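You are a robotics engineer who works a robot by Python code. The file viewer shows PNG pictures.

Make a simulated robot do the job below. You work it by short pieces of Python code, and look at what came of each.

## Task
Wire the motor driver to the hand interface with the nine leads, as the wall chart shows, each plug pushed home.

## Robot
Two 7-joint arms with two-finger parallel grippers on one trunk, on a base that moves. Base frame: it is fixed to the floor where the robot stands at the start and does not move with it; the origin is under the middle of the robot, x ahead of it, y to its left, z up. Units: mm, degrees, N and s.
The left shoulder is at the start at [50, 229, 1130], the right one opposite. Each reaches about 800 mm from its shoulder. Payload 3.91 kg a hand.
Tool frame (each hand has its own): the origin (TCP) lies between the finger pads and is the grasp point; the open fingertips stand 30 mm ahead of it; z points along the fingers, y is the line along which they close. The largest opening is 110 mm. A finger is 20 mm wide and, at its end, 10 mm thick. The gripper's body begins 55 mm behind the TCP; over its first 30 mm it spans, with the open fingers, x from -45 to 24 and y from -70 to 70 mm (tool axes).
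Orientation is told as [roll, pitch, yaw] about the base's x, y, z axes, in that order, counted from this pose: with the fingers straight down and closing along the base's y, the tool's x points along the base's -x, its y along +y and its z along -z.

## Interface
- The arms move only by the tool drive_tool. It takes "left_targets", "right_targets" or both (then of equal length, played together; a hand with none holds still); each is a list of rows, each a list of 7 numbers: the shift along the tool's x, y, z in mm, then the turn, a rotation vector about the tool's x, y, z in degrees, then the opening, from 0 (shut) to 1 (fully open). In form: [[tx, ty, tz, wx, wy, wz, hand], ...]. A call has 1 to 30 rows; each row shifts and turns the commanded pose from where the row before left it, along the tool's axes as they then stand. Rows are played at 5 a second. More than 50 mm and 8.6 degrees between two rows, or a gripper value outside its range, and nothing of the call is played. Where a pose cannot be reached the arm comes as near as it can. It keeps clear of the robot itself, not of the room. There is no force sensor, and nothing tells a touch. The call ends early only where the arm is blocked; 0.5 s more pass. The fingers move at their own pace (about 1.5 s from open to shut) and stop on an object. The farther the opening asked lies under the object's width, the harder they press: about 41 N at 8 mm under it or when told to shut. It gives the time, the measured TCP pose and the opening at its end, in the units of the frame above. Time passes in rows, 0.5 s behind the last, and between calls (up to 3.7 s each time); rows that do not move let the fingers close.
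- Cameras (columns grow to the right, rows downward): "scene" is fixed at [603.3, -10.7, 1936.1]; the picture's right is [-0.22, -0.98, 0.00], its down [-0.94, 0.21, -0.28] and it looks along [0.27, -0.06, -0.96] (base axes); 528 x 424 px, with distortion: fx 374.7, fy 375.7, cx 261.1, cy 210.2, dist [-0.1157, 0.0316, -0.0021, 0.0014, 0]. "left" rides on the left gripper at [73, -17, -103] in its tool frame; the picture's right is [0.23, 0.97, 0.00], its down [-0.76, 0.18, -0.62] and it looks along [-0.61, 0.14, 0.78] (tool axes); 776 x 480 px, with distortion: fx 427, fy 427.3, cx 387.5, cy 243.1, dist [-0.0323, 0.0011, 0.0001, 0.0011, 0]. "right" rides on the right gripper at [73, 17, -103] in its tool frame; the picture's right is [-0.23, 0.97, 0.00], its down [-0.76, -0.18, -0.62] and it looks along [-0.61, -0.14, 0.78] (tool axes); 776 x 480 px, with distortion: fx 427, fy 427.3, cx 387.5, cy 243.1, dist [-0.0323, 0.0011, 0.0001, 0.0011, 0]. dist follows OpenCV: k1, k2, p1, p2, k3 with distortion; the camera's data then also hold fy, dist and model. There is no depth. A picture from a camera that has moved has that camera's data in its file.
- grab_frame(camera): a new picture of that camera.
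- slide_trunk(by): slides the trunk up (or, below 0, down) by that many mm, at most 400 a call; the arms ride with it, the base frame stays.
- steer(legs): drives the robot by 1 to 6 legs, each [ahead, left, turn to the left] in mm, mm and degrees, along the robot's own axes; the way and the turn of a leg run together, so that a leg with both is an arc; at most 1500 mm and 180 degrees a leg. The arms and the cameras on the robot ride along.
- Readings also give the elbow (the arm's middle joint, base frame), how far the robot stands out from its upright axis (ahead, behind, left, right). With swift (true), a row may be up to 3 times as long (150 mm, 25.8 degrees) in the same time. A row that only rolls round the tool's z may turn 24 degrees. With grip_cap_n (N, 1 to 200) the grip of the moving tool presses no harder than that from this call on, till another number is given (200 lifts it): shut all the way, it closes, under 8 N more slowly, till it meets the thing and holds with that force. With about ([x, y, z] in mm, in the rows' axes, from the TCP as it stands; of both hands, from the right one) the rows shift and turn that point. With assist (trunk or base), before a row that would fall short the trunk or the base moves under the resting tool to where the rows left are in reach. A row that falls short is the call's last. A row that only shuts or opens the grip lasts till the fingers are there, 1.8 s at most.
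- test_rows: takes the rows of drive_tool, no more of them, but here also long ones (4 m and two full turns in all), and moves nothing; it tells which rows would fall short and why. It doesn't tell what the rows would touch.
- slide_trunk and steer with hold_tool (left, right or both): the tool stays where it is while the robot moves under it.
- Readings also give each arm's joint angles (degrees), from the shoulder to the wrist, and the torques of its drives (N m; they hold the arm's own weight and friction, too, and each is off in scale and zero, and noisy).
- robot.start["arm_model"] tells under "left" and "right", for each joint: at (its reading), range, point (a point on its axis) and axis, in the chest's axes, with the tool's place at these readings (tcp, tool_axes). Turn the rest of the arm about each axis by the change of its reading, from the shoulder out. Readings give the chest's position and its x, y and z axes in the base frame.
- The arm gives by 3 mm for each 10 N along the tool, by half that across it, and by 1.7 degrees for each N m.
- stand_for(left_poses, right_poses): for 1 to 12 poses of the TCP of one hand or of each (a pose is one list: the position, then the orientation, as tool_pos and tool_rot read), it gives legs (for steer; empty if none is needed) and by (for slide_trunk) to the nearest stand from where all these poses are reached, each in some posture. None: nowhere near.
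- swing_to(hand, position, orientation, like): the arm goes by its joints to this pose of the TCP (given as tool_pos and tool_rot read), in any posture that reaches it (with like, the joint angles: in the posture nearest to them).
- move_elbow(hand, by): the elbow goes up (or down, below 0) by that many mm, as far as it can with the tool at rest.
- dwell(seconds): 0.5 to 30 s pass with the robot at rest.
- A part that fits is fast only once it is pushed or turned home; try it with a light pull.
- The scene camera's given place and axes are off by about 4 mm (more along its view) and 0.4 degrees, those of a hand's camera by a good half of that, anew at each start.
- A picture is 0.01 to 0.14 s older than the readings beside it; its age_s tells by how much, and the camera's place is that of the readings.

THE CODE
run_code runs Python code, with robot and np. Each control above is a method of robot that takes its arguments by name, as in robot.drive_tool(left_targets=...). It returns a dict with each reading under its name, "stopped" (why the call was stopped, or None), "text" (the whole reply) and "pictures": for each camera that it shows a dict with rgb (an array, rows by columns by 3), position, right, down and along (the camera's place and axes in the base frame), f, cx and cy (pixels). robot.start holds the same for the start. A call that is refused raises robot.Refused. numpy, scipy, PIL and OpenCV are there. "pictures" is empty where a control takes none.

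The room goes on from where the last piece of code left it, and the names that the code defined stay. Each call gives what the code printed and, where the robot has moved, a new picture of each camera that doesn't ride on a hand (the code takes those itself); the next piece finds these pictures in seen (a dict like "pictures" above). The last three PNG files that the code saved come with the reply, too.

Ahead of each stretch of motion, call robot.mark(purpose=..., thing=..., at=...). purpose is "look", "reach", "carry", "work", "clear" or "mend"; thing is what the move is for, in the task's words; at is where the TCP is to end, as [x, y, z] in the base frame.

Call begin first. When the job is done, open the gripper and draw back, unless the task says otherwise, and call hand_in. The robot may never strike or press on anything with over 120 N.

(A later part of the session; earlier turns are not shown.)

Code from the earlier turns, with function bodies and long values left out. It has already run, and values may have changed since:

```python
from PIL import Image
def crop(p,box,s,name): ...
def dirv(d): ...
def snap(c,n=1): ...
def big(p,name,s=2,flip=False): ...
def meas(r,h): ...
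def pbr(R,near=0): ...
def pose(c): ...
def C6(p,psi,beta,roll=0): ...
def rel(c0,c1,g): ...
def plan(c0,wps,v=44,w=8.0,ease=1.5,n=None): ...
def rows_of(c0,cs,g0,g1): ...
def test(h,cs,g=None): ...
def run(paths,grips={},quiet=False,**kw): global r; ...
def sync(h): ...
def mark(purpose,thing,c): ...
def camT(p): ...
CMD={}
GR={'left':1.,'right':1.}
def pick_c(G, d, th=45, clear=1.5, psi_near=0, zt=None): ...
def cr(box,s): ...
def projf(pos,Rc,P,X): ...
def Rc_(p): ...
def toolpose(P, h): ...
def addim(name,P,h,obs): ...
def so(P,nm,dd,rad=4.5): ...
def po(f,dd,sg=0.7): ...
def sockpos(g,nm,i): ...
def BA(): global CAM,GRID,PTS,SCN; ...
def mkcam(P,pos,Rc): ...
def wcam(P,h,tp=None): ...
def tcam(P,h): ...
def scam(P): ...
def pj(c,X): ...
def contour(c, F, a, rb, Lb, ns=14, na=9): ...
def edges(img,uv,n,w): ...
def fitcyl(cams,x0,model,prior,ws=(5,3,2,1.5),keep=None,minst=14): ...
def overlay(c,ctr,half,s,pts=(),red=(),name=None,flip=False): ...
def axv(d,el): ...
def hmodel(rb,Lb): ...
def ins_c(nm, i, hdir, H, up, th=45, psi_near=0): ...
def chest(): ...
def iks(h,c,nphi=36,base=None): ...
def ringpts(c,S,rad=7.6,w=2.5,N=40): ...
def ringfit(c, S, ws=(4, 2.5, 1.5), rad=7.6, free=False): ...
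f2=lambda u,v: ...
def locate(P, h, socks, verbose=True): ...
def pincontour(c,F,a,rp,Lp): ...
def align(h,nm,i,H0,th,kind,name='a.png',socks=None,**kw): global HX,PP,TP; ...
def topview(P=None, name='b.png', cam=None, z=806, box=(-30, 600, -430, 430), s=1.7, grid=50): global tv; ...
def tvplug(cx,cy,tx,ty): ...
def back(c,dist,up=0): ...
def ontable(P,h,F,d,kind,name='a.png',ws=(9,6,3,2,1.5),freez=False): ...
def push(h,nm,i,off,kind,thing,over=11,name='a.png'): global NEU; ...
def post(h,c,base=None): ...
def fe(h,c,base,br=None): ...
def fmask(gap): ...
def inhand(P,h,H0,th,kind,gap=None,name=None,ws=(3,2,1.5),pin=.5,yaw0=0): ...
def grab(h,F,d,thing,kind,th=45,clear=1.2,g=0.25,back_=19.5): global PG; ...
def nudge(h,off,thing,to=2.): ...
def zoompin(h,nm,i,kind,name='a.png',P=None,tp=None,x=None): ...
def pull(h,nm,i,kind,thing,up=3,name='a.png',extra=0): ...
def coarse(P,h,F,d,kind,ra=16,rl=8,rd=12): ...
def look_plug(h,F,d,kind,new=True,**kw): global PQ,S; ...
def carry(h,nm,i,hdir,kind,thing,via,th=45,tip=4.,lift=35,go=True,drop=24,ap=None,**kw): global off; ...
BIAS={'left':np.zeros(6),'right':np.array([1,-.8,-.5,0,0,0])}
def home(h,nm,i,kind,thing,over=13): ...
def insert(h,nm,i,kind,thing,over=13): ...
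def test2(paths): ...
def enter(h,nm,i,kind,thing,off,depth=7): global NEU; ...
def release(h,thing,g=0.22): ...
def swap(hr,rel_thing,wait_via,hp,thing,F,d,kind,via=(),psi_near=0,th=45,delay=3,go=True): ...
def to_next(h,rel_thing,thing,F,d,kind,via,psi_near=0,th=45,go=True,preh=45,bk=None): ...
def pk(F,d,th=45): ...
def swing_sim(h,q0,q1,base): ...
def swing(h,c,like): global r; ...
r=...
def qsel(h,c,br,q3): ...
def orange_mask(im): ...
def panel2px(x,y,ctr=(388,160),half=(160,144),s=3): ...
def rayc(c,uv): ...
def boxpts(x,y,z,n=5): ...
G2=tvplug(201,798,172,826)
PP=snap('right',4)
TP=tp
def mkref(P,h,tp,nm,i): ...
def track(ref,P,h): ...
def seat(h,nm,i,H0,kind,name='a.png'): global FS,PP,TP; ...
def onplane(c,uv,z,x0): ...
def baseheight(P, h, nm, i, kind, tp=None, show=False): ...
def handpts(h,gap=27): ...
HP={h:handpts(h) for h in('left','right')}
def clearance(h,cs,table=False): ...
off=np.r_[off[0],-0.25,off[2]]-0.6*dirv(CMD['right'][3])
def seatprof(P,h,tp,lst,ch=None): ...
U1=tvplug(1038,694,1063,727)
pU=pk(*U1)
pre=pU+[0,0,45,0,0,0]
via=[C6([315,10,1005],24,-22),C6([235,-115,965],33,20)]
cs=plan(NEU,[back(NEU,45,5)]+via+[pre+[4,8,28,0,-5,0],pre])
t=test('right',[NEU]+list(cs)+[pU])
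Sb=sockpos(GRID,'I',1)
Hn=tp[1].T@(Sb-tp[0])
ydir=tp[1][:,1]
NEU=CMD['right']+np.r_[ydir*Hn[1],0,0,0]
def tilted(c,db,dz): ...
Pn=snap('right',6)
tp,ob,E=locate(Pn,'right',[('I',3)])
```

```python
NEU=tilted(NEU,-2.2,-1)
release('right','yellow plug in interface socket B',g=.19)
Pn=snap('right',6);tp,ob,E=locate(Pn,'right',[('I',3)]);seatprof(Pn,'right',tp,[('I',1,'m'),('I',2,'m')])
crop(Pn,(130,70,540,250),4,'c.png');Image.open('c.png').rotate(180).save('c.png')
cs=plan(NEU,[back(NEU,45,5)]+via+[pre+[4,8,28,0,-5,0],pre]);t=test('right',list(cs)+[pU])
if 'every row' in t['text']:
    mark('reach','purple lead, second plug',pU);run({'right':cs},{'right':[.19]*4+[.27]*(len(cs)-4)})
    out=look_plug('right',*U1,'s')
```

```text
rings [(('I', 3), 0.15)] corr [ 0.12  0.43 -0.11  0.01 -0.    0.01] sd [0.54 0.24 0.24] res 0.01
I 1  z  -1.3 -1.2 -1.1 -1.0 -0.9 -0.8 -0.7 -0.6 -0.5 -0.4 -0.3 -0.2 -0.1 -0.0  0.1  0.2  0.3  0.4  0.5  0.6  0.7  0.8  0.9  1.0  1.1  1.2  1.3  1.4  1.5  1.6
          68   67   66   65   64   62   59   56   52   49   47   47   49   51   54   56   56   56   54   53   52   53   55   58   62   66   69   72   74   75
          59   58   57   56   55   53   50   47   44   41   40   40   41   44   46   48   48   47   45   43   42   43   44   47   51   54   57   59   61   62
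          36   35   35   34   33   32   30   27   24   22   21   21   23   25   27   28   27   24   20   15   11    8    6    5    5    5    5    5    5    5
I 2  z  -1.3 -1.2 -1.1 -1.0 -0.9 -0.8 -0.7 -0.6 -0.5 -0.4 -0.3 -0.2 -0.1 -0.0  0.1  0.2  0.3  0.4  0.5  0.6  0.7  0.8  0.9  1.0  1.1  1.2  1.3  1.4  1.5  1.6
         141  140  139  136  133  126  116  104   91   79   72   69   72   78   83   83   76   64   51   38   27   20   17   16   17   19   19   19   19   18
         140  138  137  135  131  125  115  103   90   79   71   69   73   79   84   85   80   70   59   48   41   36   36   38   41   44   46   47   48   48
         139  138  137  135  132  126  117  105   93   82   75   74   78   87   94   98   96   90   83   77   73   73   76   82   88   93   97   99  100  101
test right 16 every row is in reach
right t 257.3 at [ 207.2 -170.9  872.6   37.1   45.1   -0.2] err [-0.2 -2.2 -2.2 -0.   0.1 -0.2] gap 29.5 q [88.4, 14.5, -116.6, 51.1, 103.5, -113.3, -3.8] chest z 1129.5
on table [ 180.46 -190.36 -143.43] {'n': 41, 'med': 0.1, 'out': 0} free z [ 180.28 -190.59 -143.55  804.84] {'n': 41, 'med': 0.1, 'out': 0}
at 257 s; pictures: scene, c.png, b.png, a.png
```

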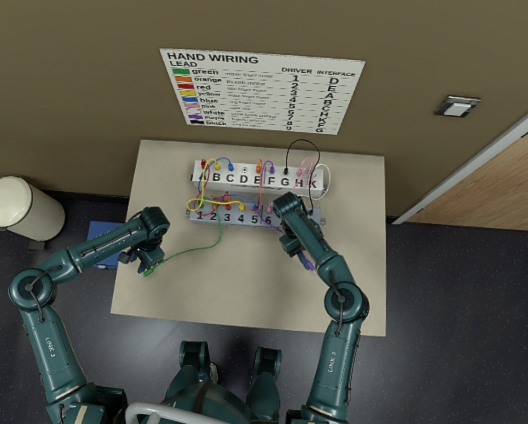

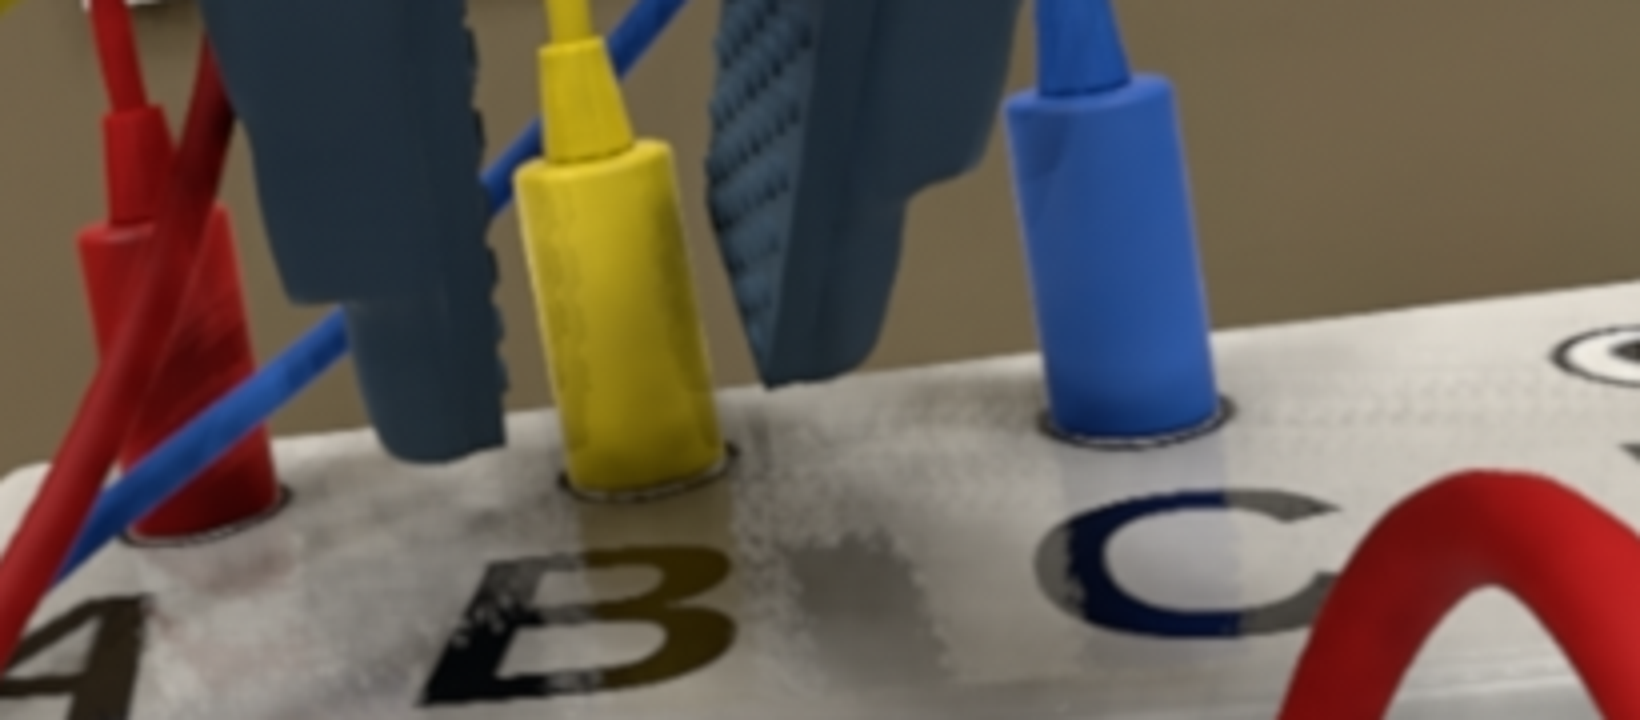

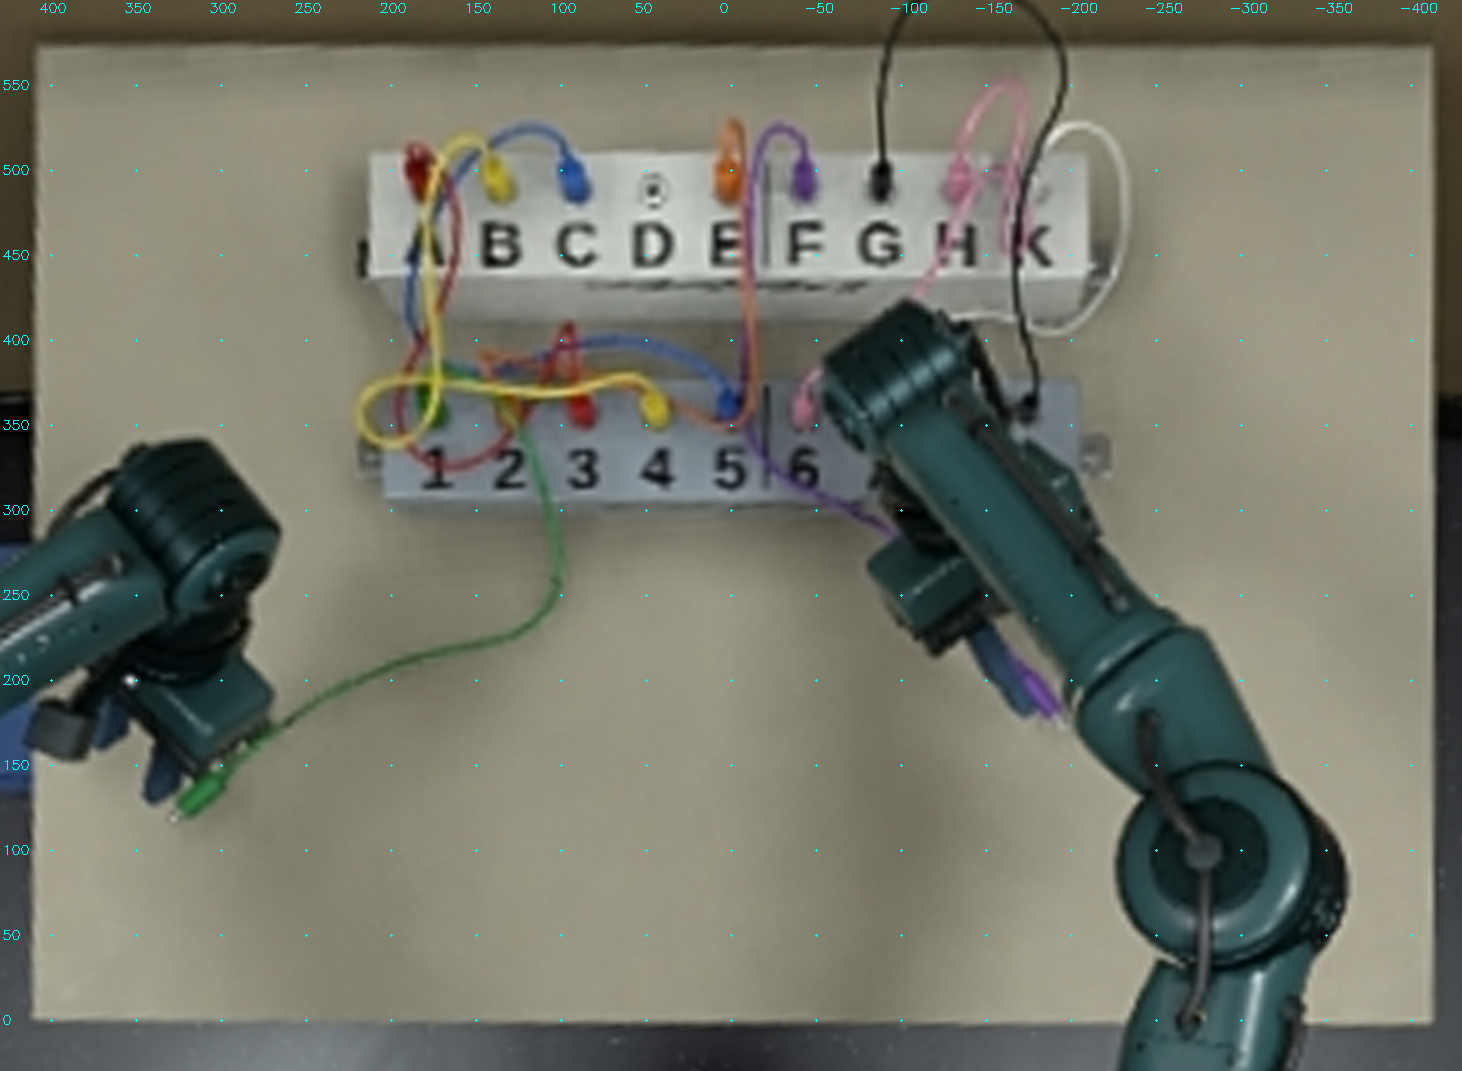

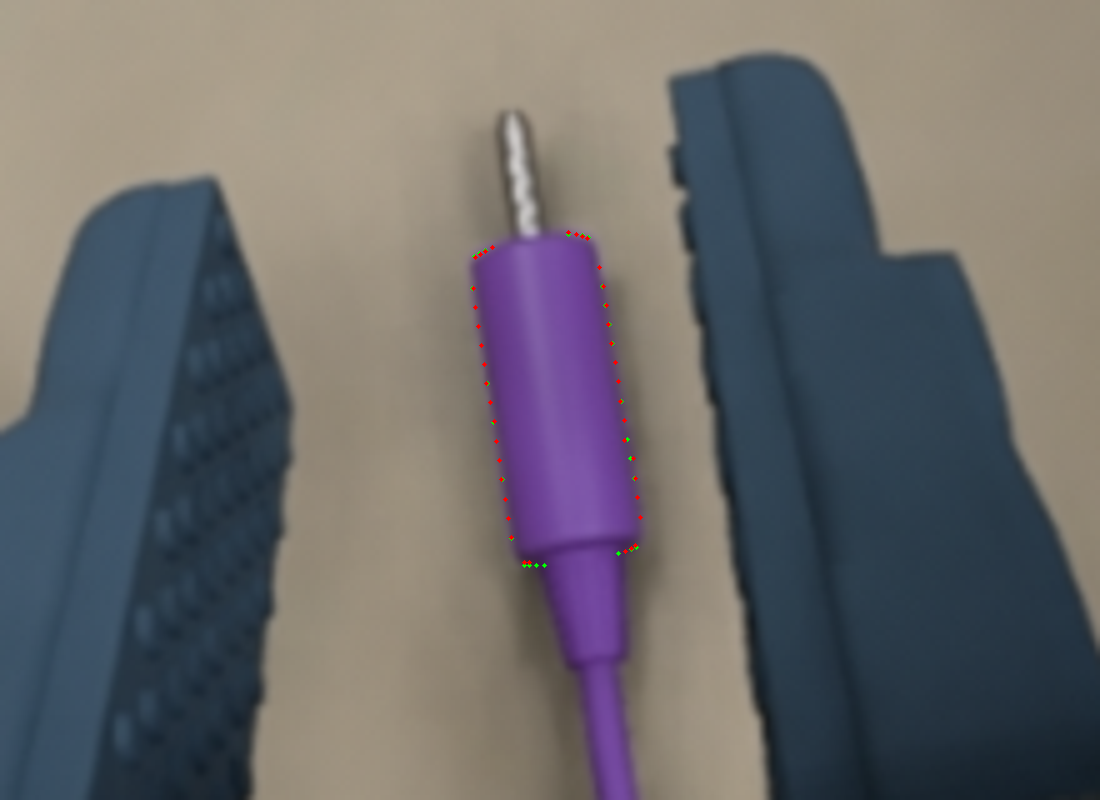

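```python
F,d,info=out
H=grab('right',F,d,'purple lead, second plug','s',clear=1.4,g=.23)
via=[C6([228,-158,905],28,12),C6([285,-140,935],14,-28)]
c0=CMD['right'];hov=ins_c('D',7,185,H,18);HP['right']=handpts('right',11)
clearance('right',list(plan(c0,[c0+np.r_[0,0,35,(via[0][3:]-c0[3:])*.12]]+via+[hov+[-6,0,20,0,0,0]]))+[hov-[0,0,18,0,0,0]])
if 9.5<r['right_finger_gap']<11.2 and (H[0]-H[2])*.707>-24.5: carry('right','D',7,185,'s','purple lead to driver socket 8',via,ap=np.r_[-6,0,20,0,0,0])
```

```text
right t 259.0 at [ 206.6 -170.2  828.3   36.4   44.9   -0.3] err [-0.9  0.1 -1.4 -0.2 -0.1 -0.3] gap 10.7 q [82.9, 12.1, -116.6, 45.0, 100.9, -110.1, -5.7] chest z 1129.5
H0 [ 7.57  0.   40.09] a,n 33.69898997232332 -22.995734265713722
in hand [ 7.31  0.05 39.83 45.   -0.11] shift [-0.37  0.05 -0.11] free depth [-1.    0.28  0.17  1.44] n 26 med 0.14
clearance [('driver', (5, 14)), ('D8', (11, 14)), ('D6', (12, 14)), ('flange', (38, 14))]
test right 17 every row is in reach
right t 262.7 at [ 322.9 -130.5  890.9    5.3  -45.    -0.3] err [-0.3 -0.5 -0.6  0.3  0.  -0.3] gap 10.6 q [88.6, 42.4, -106.9, 96.2, 41.9, -49.1, 72.3] chest z 1127.7
rings [(('D', 7), 0.19)] corr [-0.14  0.13 -0.29  0.    0.01  0.  ] sd [0.55 0.12 0.28] res 0.01
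in hand [ 7.28 -0.03 39.8  45.    0.35] shift [-0.03 -0.08  0.35] free depth [ 0.23 -0.17  0.34 -0.64] n 37 med 0.09
tip-socket [ 0.89 -1.01  2.84] face height 17.04 axis [ 0.  0. -1.] tool-cmd [-0.17  0.29 -1.22] [ 0.28 -0.06 -0.26] torq [12.97, -1.13, 6.39, -0.29, -0.49, 0.21, -0.04]
at 263 s; pictures: scene, a.png, b.png
```

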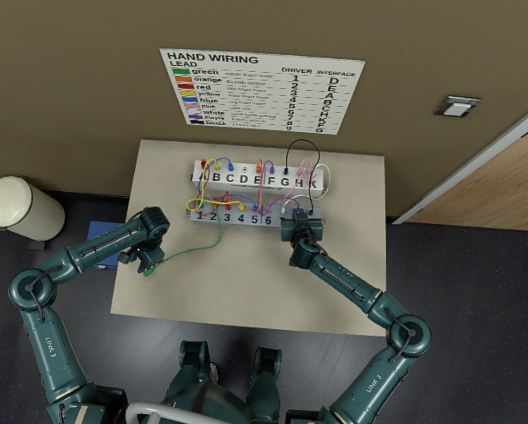

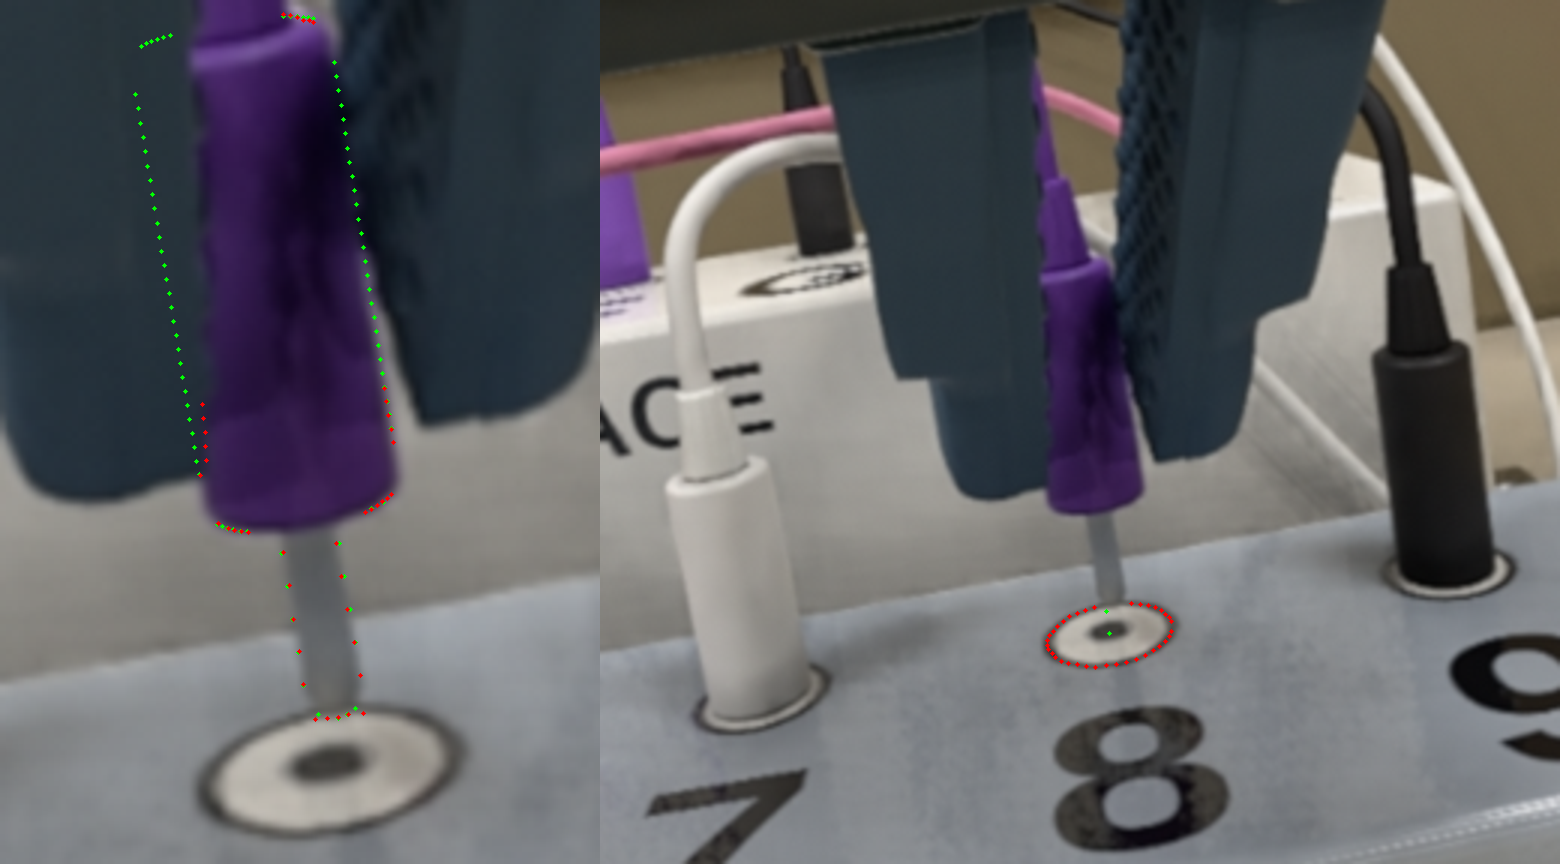

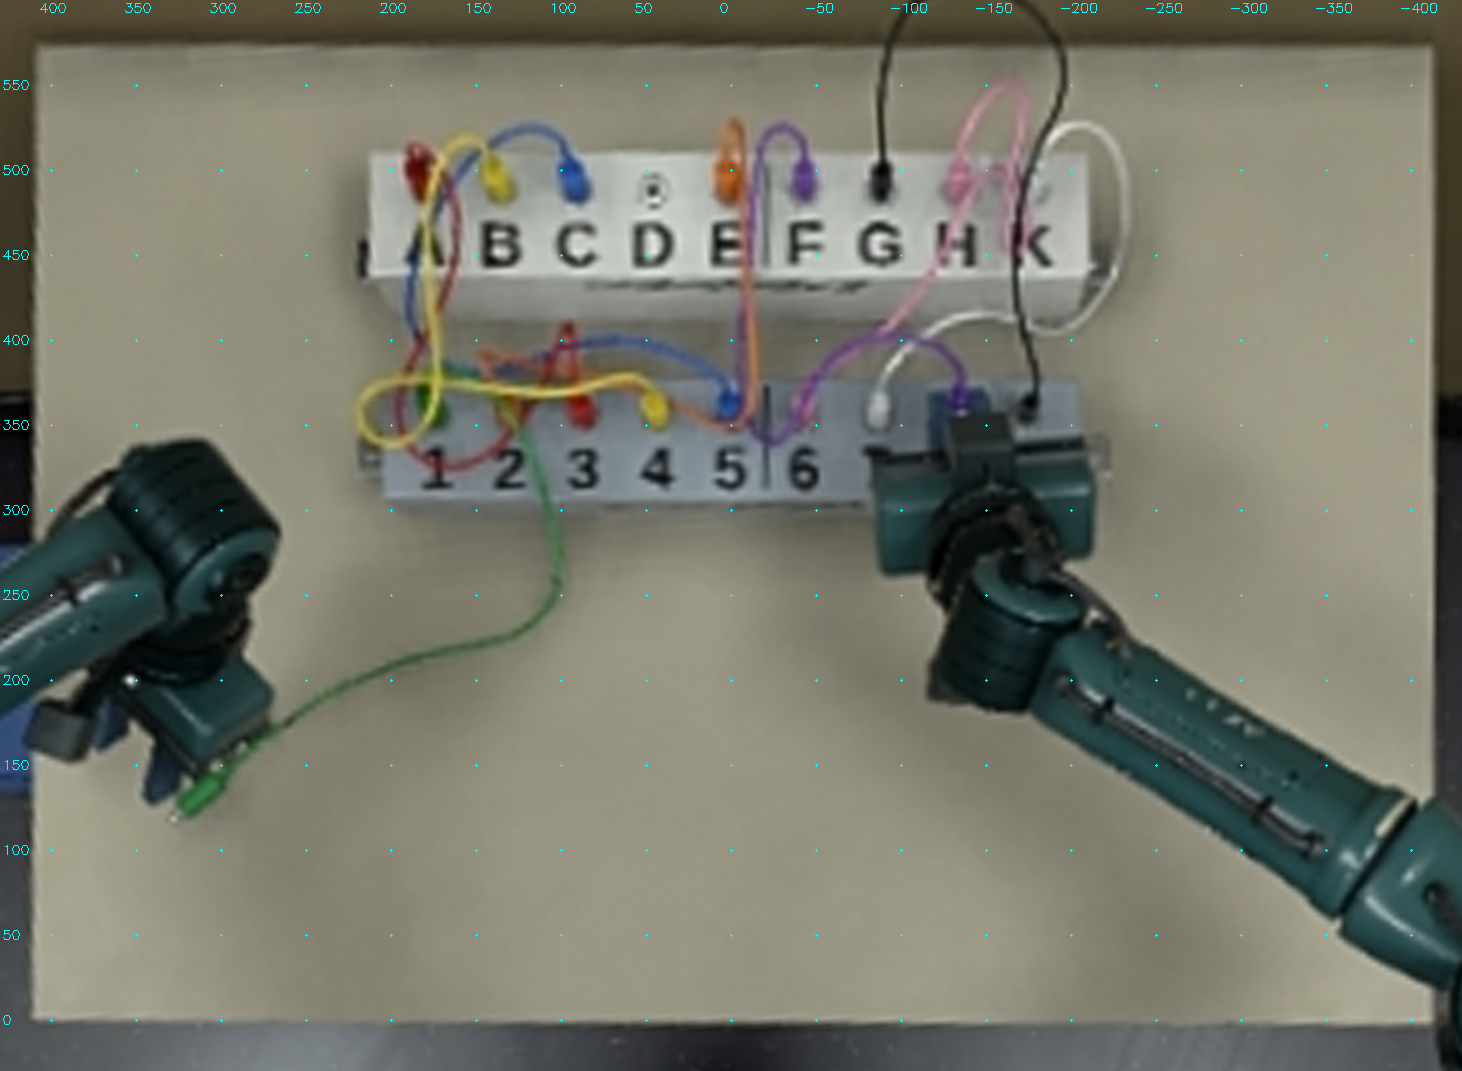

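```python
REF=mkref(PP,'right',TP,'D',7)
off=off-0.5*dirv(CMD['right'][3])
print(insert('right','D',7,'s','purple plug in driver socket 8',over=15))
seatprof(PP,'right',TP,[('D',6,'s'),('D',7,'s'),('D',8,'s')])
```

```text
right t 264.0 at [ 322.8 -127.9  881.4    5.1  -45.3   -0.1] err [-0.3  1.1 -0.3  0.1 -0.3 -0.1] gap 10.6 q [87.9, 41.9, -107.8, 95.6, 40.2, -48.0, 73.9] chest z 1128.9
tracked corr [-0.55 -0.46  0.69 -0.07  0.    0.02] n 2941 res 4.1
face-socket (if no slip) [ 1.11 -0.05  8.97] tool-cmd [-0.03  0.16  0.45] torq [11.41, -1.12, 4.51, -0.13, -0.04, -0.14, -0.05]
pin at surface [ 1.16 -0.01  0.35]
depth 5.234417050163142
right t 265.1 at [ 322.8 -129.9  872.3    5.2  -46.3   -0.3] err [-0.3 -0.9 12.8  0.2 -1.3 -0.3] gap 10.6 q [85.8, 41.6, -107.3, 94.9, 36.9, -47.4, 75.6] chest z 1128.2
tracked corr [ 0.01  0.41 -0.02  0.02 -0.02  0.09] n 2941 res 14.4
face-socket (if no slip) [ 1.48 -0.07 -0.34] tool-cmd [-0.29  0.1  12.89] torq [2.06, -1.65, -0.96, 0.03, 1.34, 0.05, 0.02]
right t 265.9 at [ 323.2 -129.1  872.4    5.3  -45.    -0.3] err [ 0.1 -0.2 -5.1  0.3  0.  -0.3] gap 10.6 q [86.5, 41.7, -107.2, 95.0, 39.5, -47.9, 73.8] chest z 1128.9
tracked corr [-0.24  0.27  0.12  0.07 -0.04  0.1 ] n 2941 res 12.5
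face-socket (if no slip) [ 1.53  0.02 -0.27] tool-cmd [ 0.51  0.15 -4.5 ] torq [15.09, 0.19, 7.35, 0.89, -0.54, -0.15, -0.04]
True
D 6  z  -1.3 -1.2 -1.1 -1.0 -0.9 -0.8 -0.7 -0.6 -0.5 -0.4 -0.3 -0.2 -0.1 -0.0  0.1  0.2  0.3  0.4  0.5  0.6  0.7  0.8  0.9  1.0  1.1  1.2  1.3  1.4  1.5  1.6
         120  117  111  103   95   88   85   88   97  109  123  136  145  149  146  138  126  113  101   92   87   88   92   98  105  110  115  117  119  120
         123  119  113  105   96   89   86   88   96  108  122  134  143  147  144  136  125  111   99   91   86   86   90   97  104  109  114  116  118  119
         127  122  116  107   98   89   85   87   94  106  119  131  140  143  140  132  120  108   96   87   83   83   87   94  101  107  111  114  115  116
D 7  z  -1.3 -1.2 -1.1 -1.0 -0.9 -0.8 -0.7 -0.6 -0.5 -0.4 -0.3 -0.2 -0.1 -0.0  0.1  0.2  0.3  0.4  0.5  0.6  0.7  0.8  0.9  1.0  1.1  1.2  1.3  1.4  1.5  1.6
          30   28   25   22   20   20   22   26   32   39   45   49   52   52   49   45   39   32   26   20   16   13   13   13   14   16   17   17   17   17
          28   25   22   19   17   17   19   23   29   36   42   46   48   48   46   41   34   27   20   14    9    6    5    5    5    6    6    6    6    6
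          35   32   29   26   23   22   24   27   33   39   45   49   52   52   50   47   42   36   31   27   25   24   24   26   28   30   31   32   33   33
D 8  z  -1.3 -1.2 -1.1 -1.0 -0.9 -0.8 -0.7 -0.6 -0.5 -0.4 -0.3 -0.2 -0.1 -0.0  0.1  0.2  0.3  0.4  0.5  0.6  0.7  0.8  0.9  1.0  1.1  1.2  1.3  1.4  1.5  1.6
         101   96   89   82   76   75   78   87  100  114  126  134  137  134  125  111   94   75   56   39   24   14    9    7    8    9   10   11   11   11
         106   99   92   85   79   76   79   87  100  113  125  133  136  132  123  109   92   74   55   37   23   13    8    6    7    8    9   10   10   11
         110  104   96   88   81   78   79   87   98  111  123  130  133  129  120  106   90   71   53   36   22   12    7    6    6    8    9   10   10   11
at 266 s; pictures: scene, a.png, c.png, b.png
```

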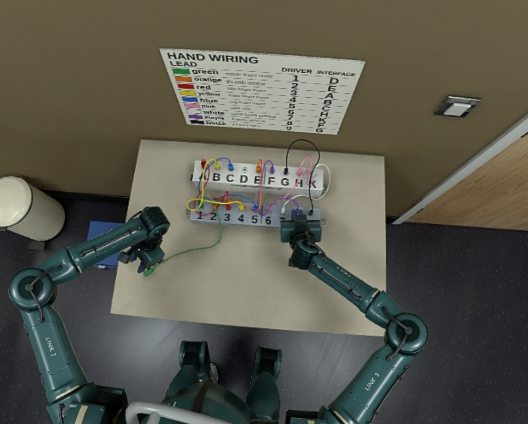

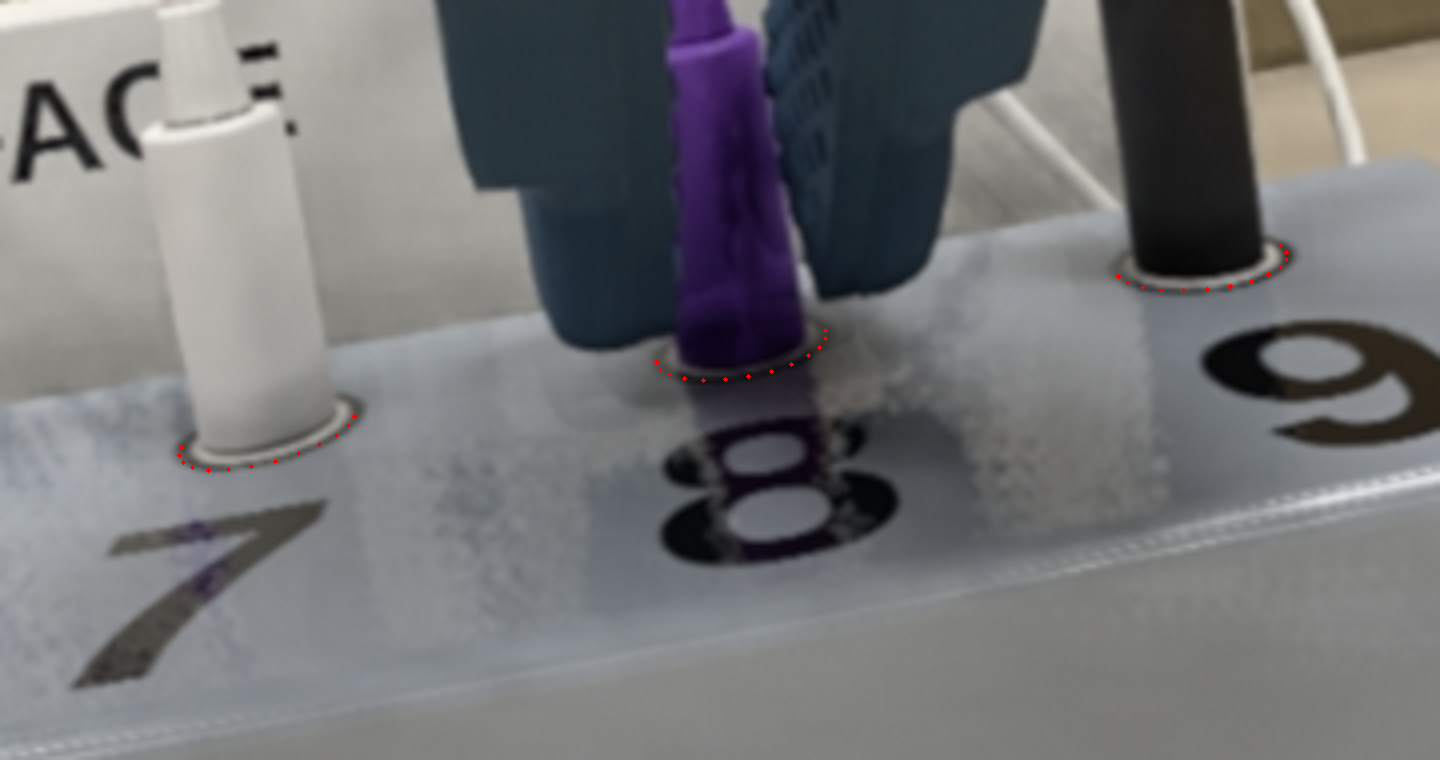

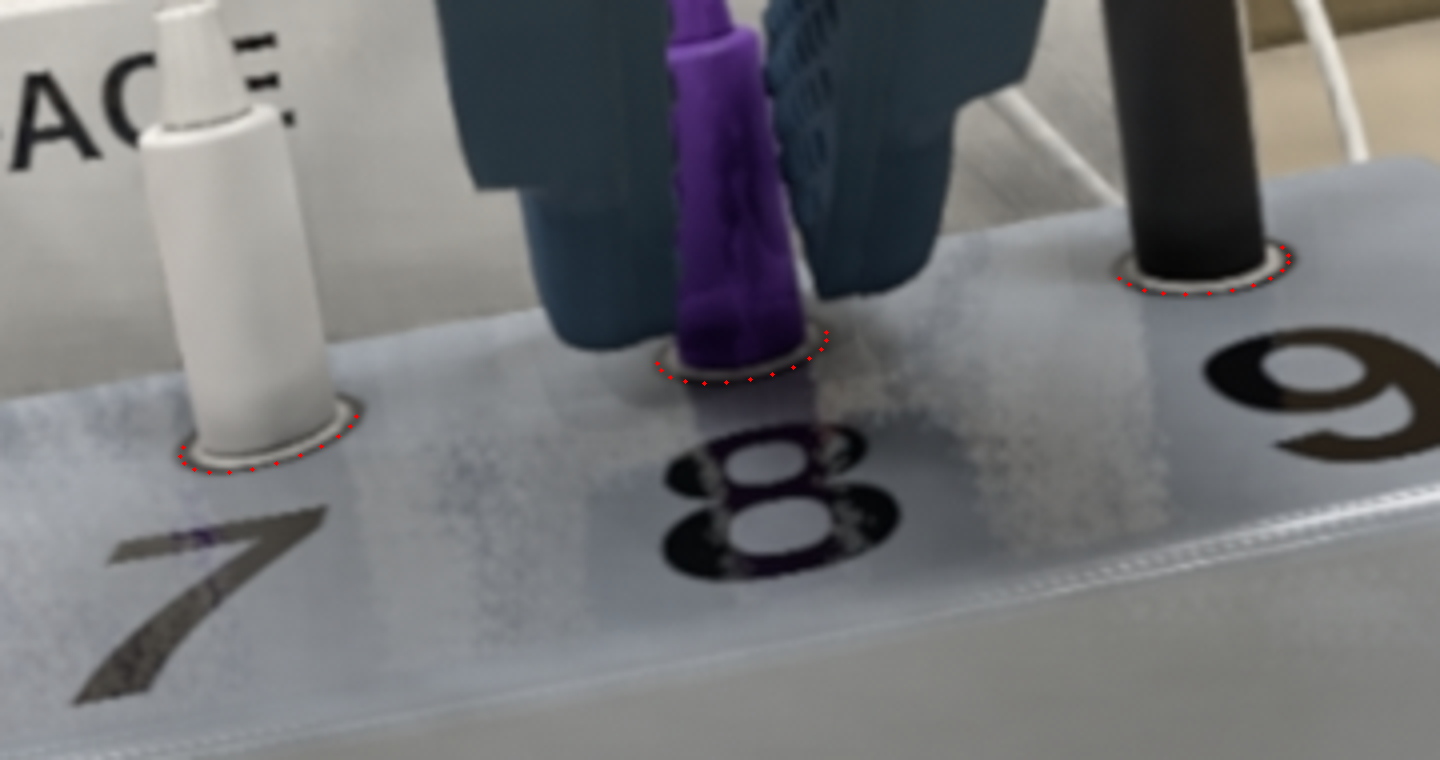

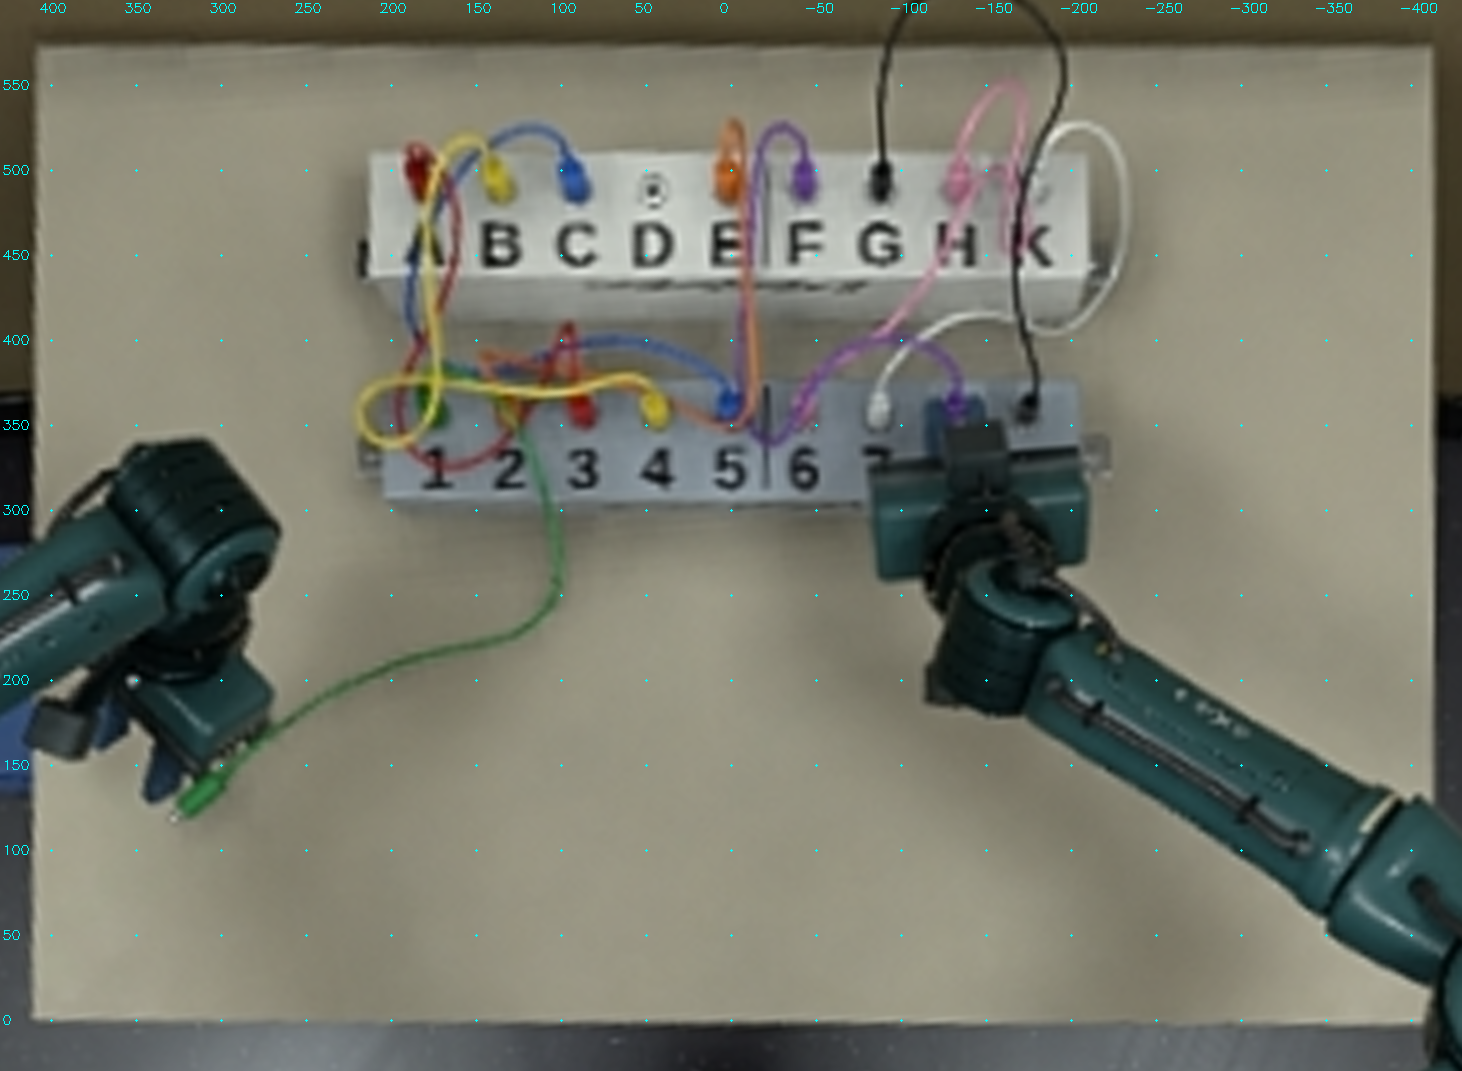

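```python
REF=None
endR=C6([190,-170,985],8,-50)
a=list(plan(NEU,[back(NEU,45,5),endR]))
pG=pk(*G2);b=list(plan(CMD['left'],[pG+[0,0,44,0,0,0]],n=len(a)))
if test2({'right':a,'left':b+[pG]}):
    release('right','purple plug in driver socket 8');mark('reach','green lead, second plug',pG)
    run({'right':a,'left':b},{'right':[GR['right']]*3+[.6]*(len(a)-3)})
    out=look_plug('left',*G2,'m')
    PR=snap('right',4);big(PR,'c.png',2,True)
```

```text
test both 7 every row is in reach
right t 268.4 at [ 188.4 -169.1  982.9    8.5  -50.4   -0.3] err [-1.6  0.9 -2.1  0.5 -0.4 -0.3] gap 66.5 q [97.5, 68.8, -104.1, 132.7, 39.6, -59.1, 71.7] chest z 1129.8
left t 268.4 at [143.4 293.7 877.5 -45.7  44.7   0. ] err [-0.8 -3.9  3.7  0.3 -0.3  0. ] gap 30.3 q [94.0, 24.6, -118.9, 80.2, 104.4, -108.2, 6.9] chest z 1129.8
on table [123.43 322.27 131.38] {'n': 42, 'med': 0.2, 'out': 0} free z [123.6  321.93 131.2  808.19] {'n': 42, 'med': 0.13, 'out': 1}
at 268 s; pictures: scene, b.png, a.png, c.png
```

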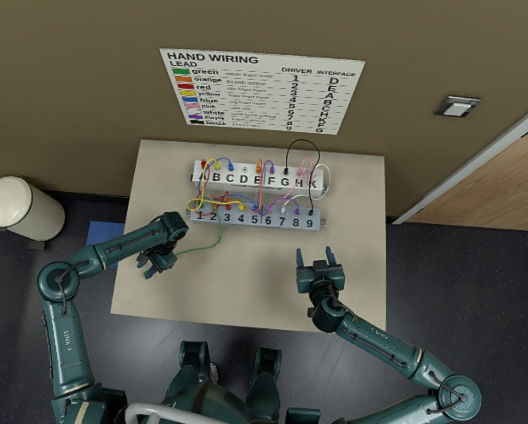

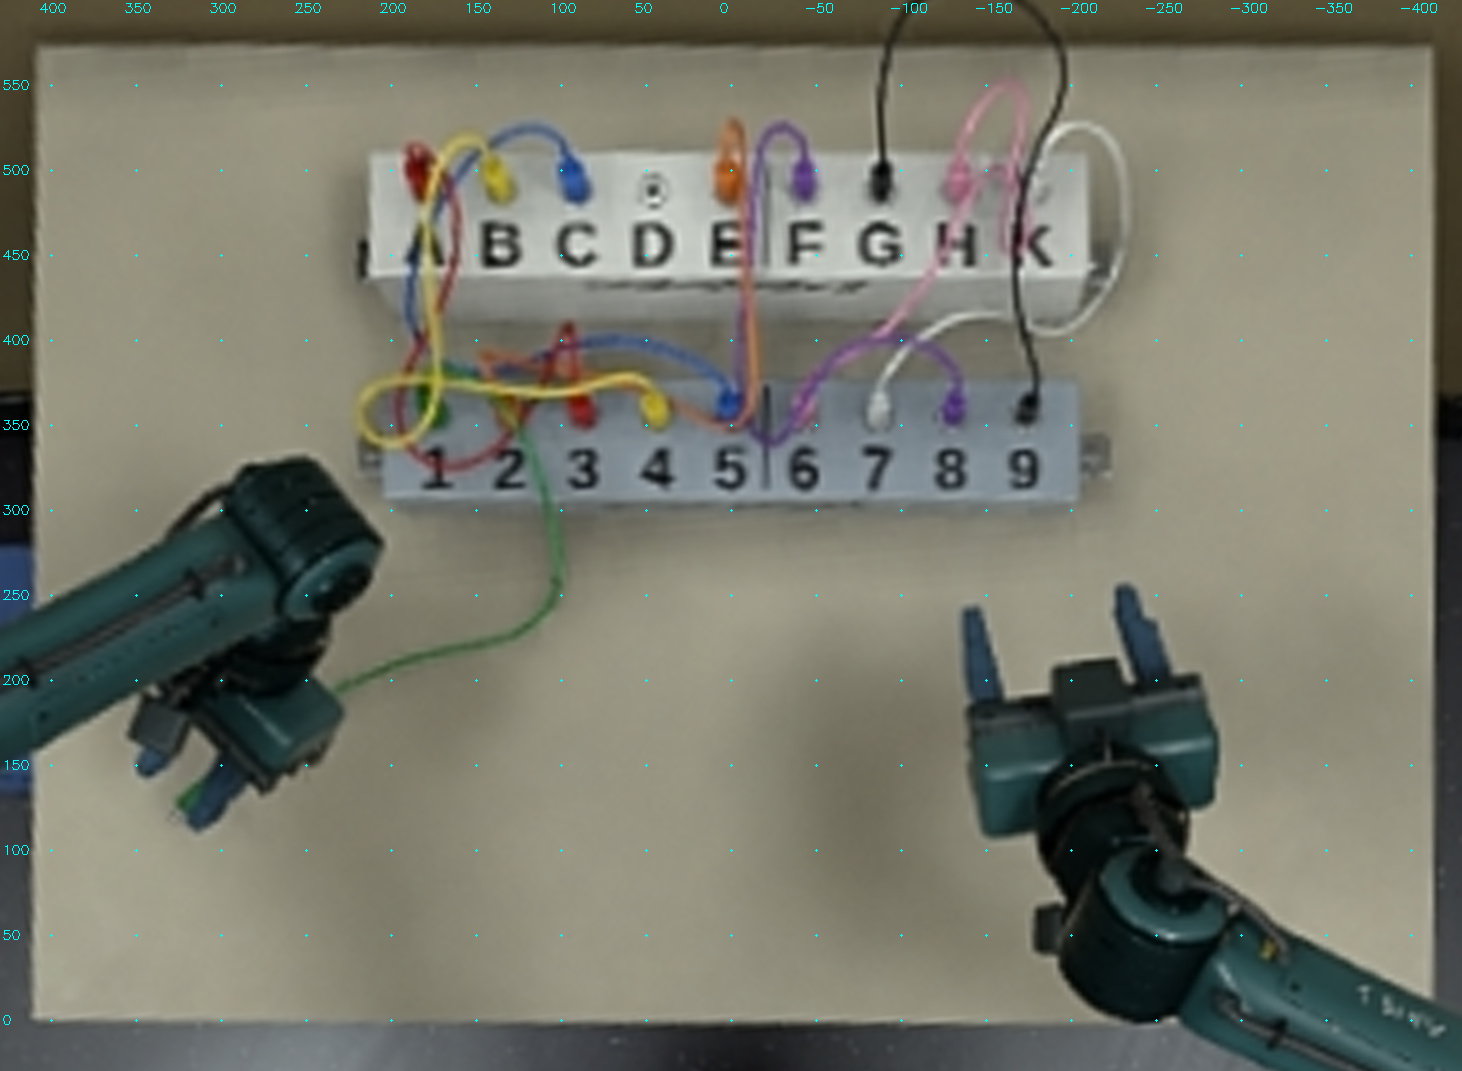

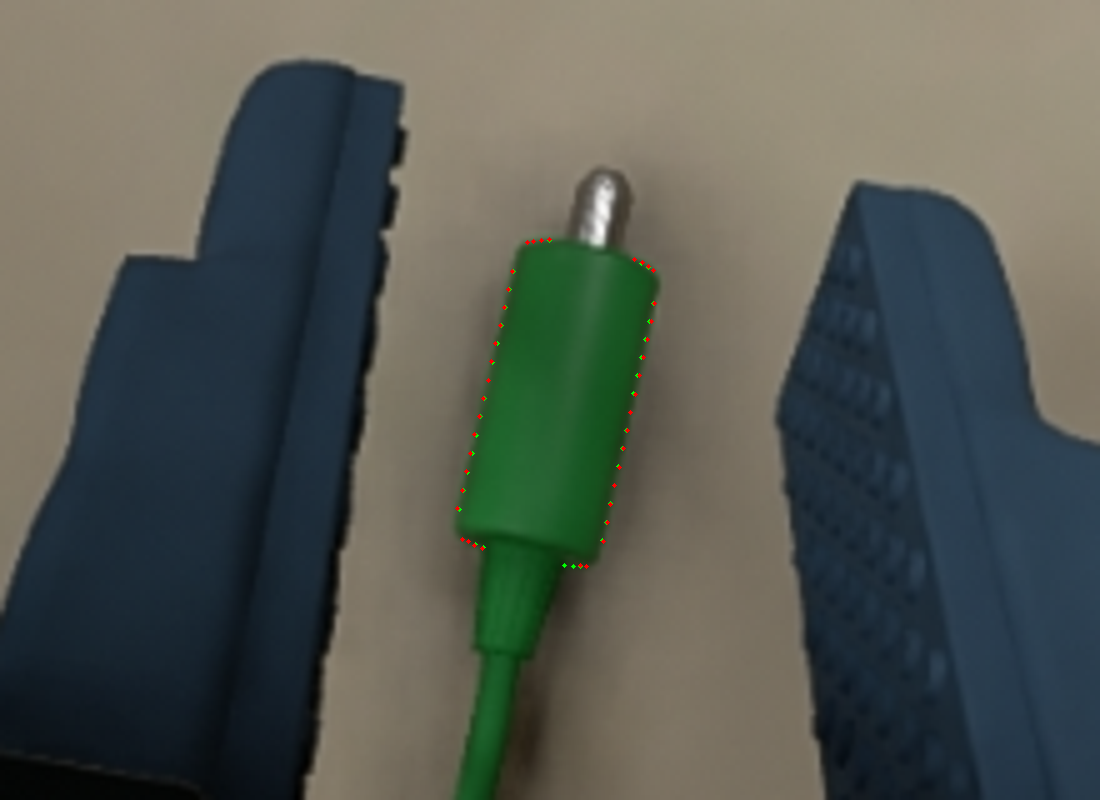

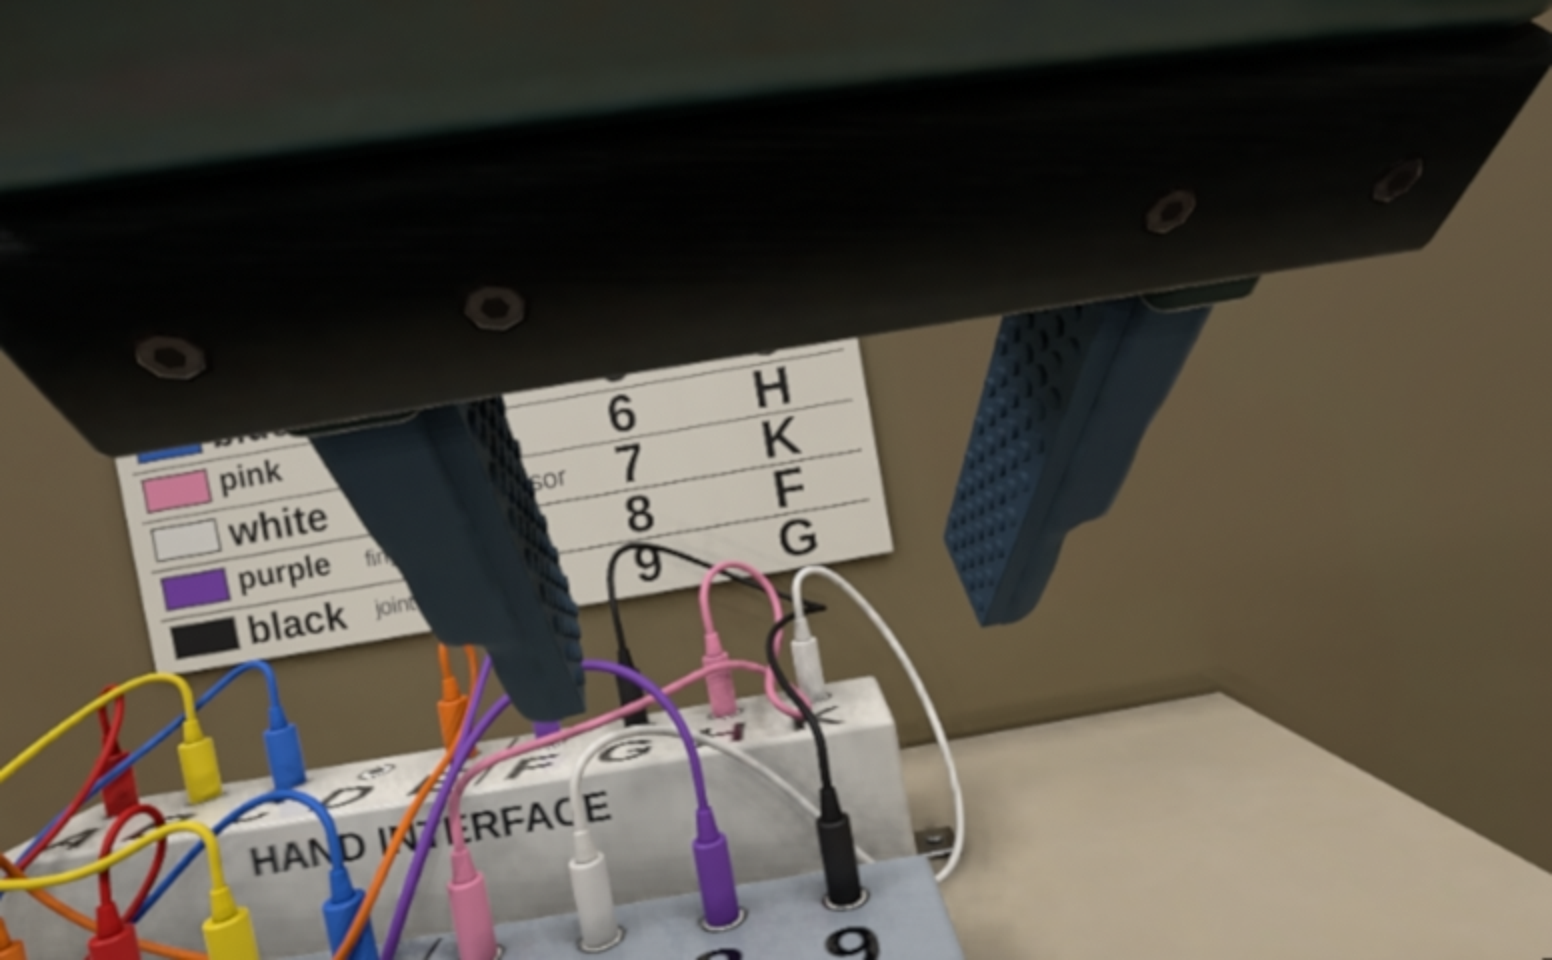

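```python
F,d,info=out
pG=pick_c(F-19.5*dirv(d),d,clear=1.3,psi_near=-45)+np.r_[0.5,2.8,-2.0,0,0,0]
c0=CMD['left'];cs=[pG+np.r_[(c0-pG)[:2]*k,z,(c0-pG)[3:]*k] for k,z in((.4,32),(.05,15),(0,4),(0,0),(0,0))]
mark('reach','green lead, second plug',pG);run({'left':cs+[pG]},{'left':[.25]*5+[0]})
PG=snap('left',3);p,R=toolpose(PG,'left');H0=R.T@(np.r_[F[:2],807.2]-p);print(H0,(H0[0]-H0[2])*.707);H0[1]=0
x,im=inhand(PG,'left',H0,45,'m',name='b.png',pin=0);H=x[:3]
via=[C6([205,215,925],-38,8),C6([310,105,995],-27,-28),C6([395,62,990],-22,-42)]
BIAS['left']=np.array([0,1.8,-1.6,0,0,0.])
c0=CMD['left'];hov=ins_c('I',3,162,H,13.5);HP['left']=handpts('left',13)
clearance('left',list(plan(c0,[c0+np.r_[0,0,35,(via[0][3:]-c0[3:])*.12]]+via+[hov+[-8,3,24,0,0,0]]))+[hov-[0,0,14,0,0,0]])
carry('left','I',3,162,'m','green lead to interface socket D',via,go=False,ap=np.r_[-8,3,24,0,0,0])
```

```text
left t 270.1 at [146.3 298.3 829.1 -48.4  44.6  -0.1] err [ 0.1 -1.5  1.5  0.2 -0.4 -0.1] gap 12.8 q [88.6, 22.5, -120.1, 76.4, 99.7, -104.5, 3.9] chest z 1129.8
[ 8.77 -1.54 38.38] -20.92988700498126
in hand [ 8.29 -0.14 37.89 45.    0.33] shift [-0.69 -0.14  0.33] free depth [-0.27  0.02  0.39 -1.07] n 24 med 0.14
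clearance [('interface', (4, 15)), ('I2', (6, 15)), ('I4', (13, 15)), ('D2', (38, 15))]
test left 18 every row is in reach
at 270 s; pictures: scene, b.png
```

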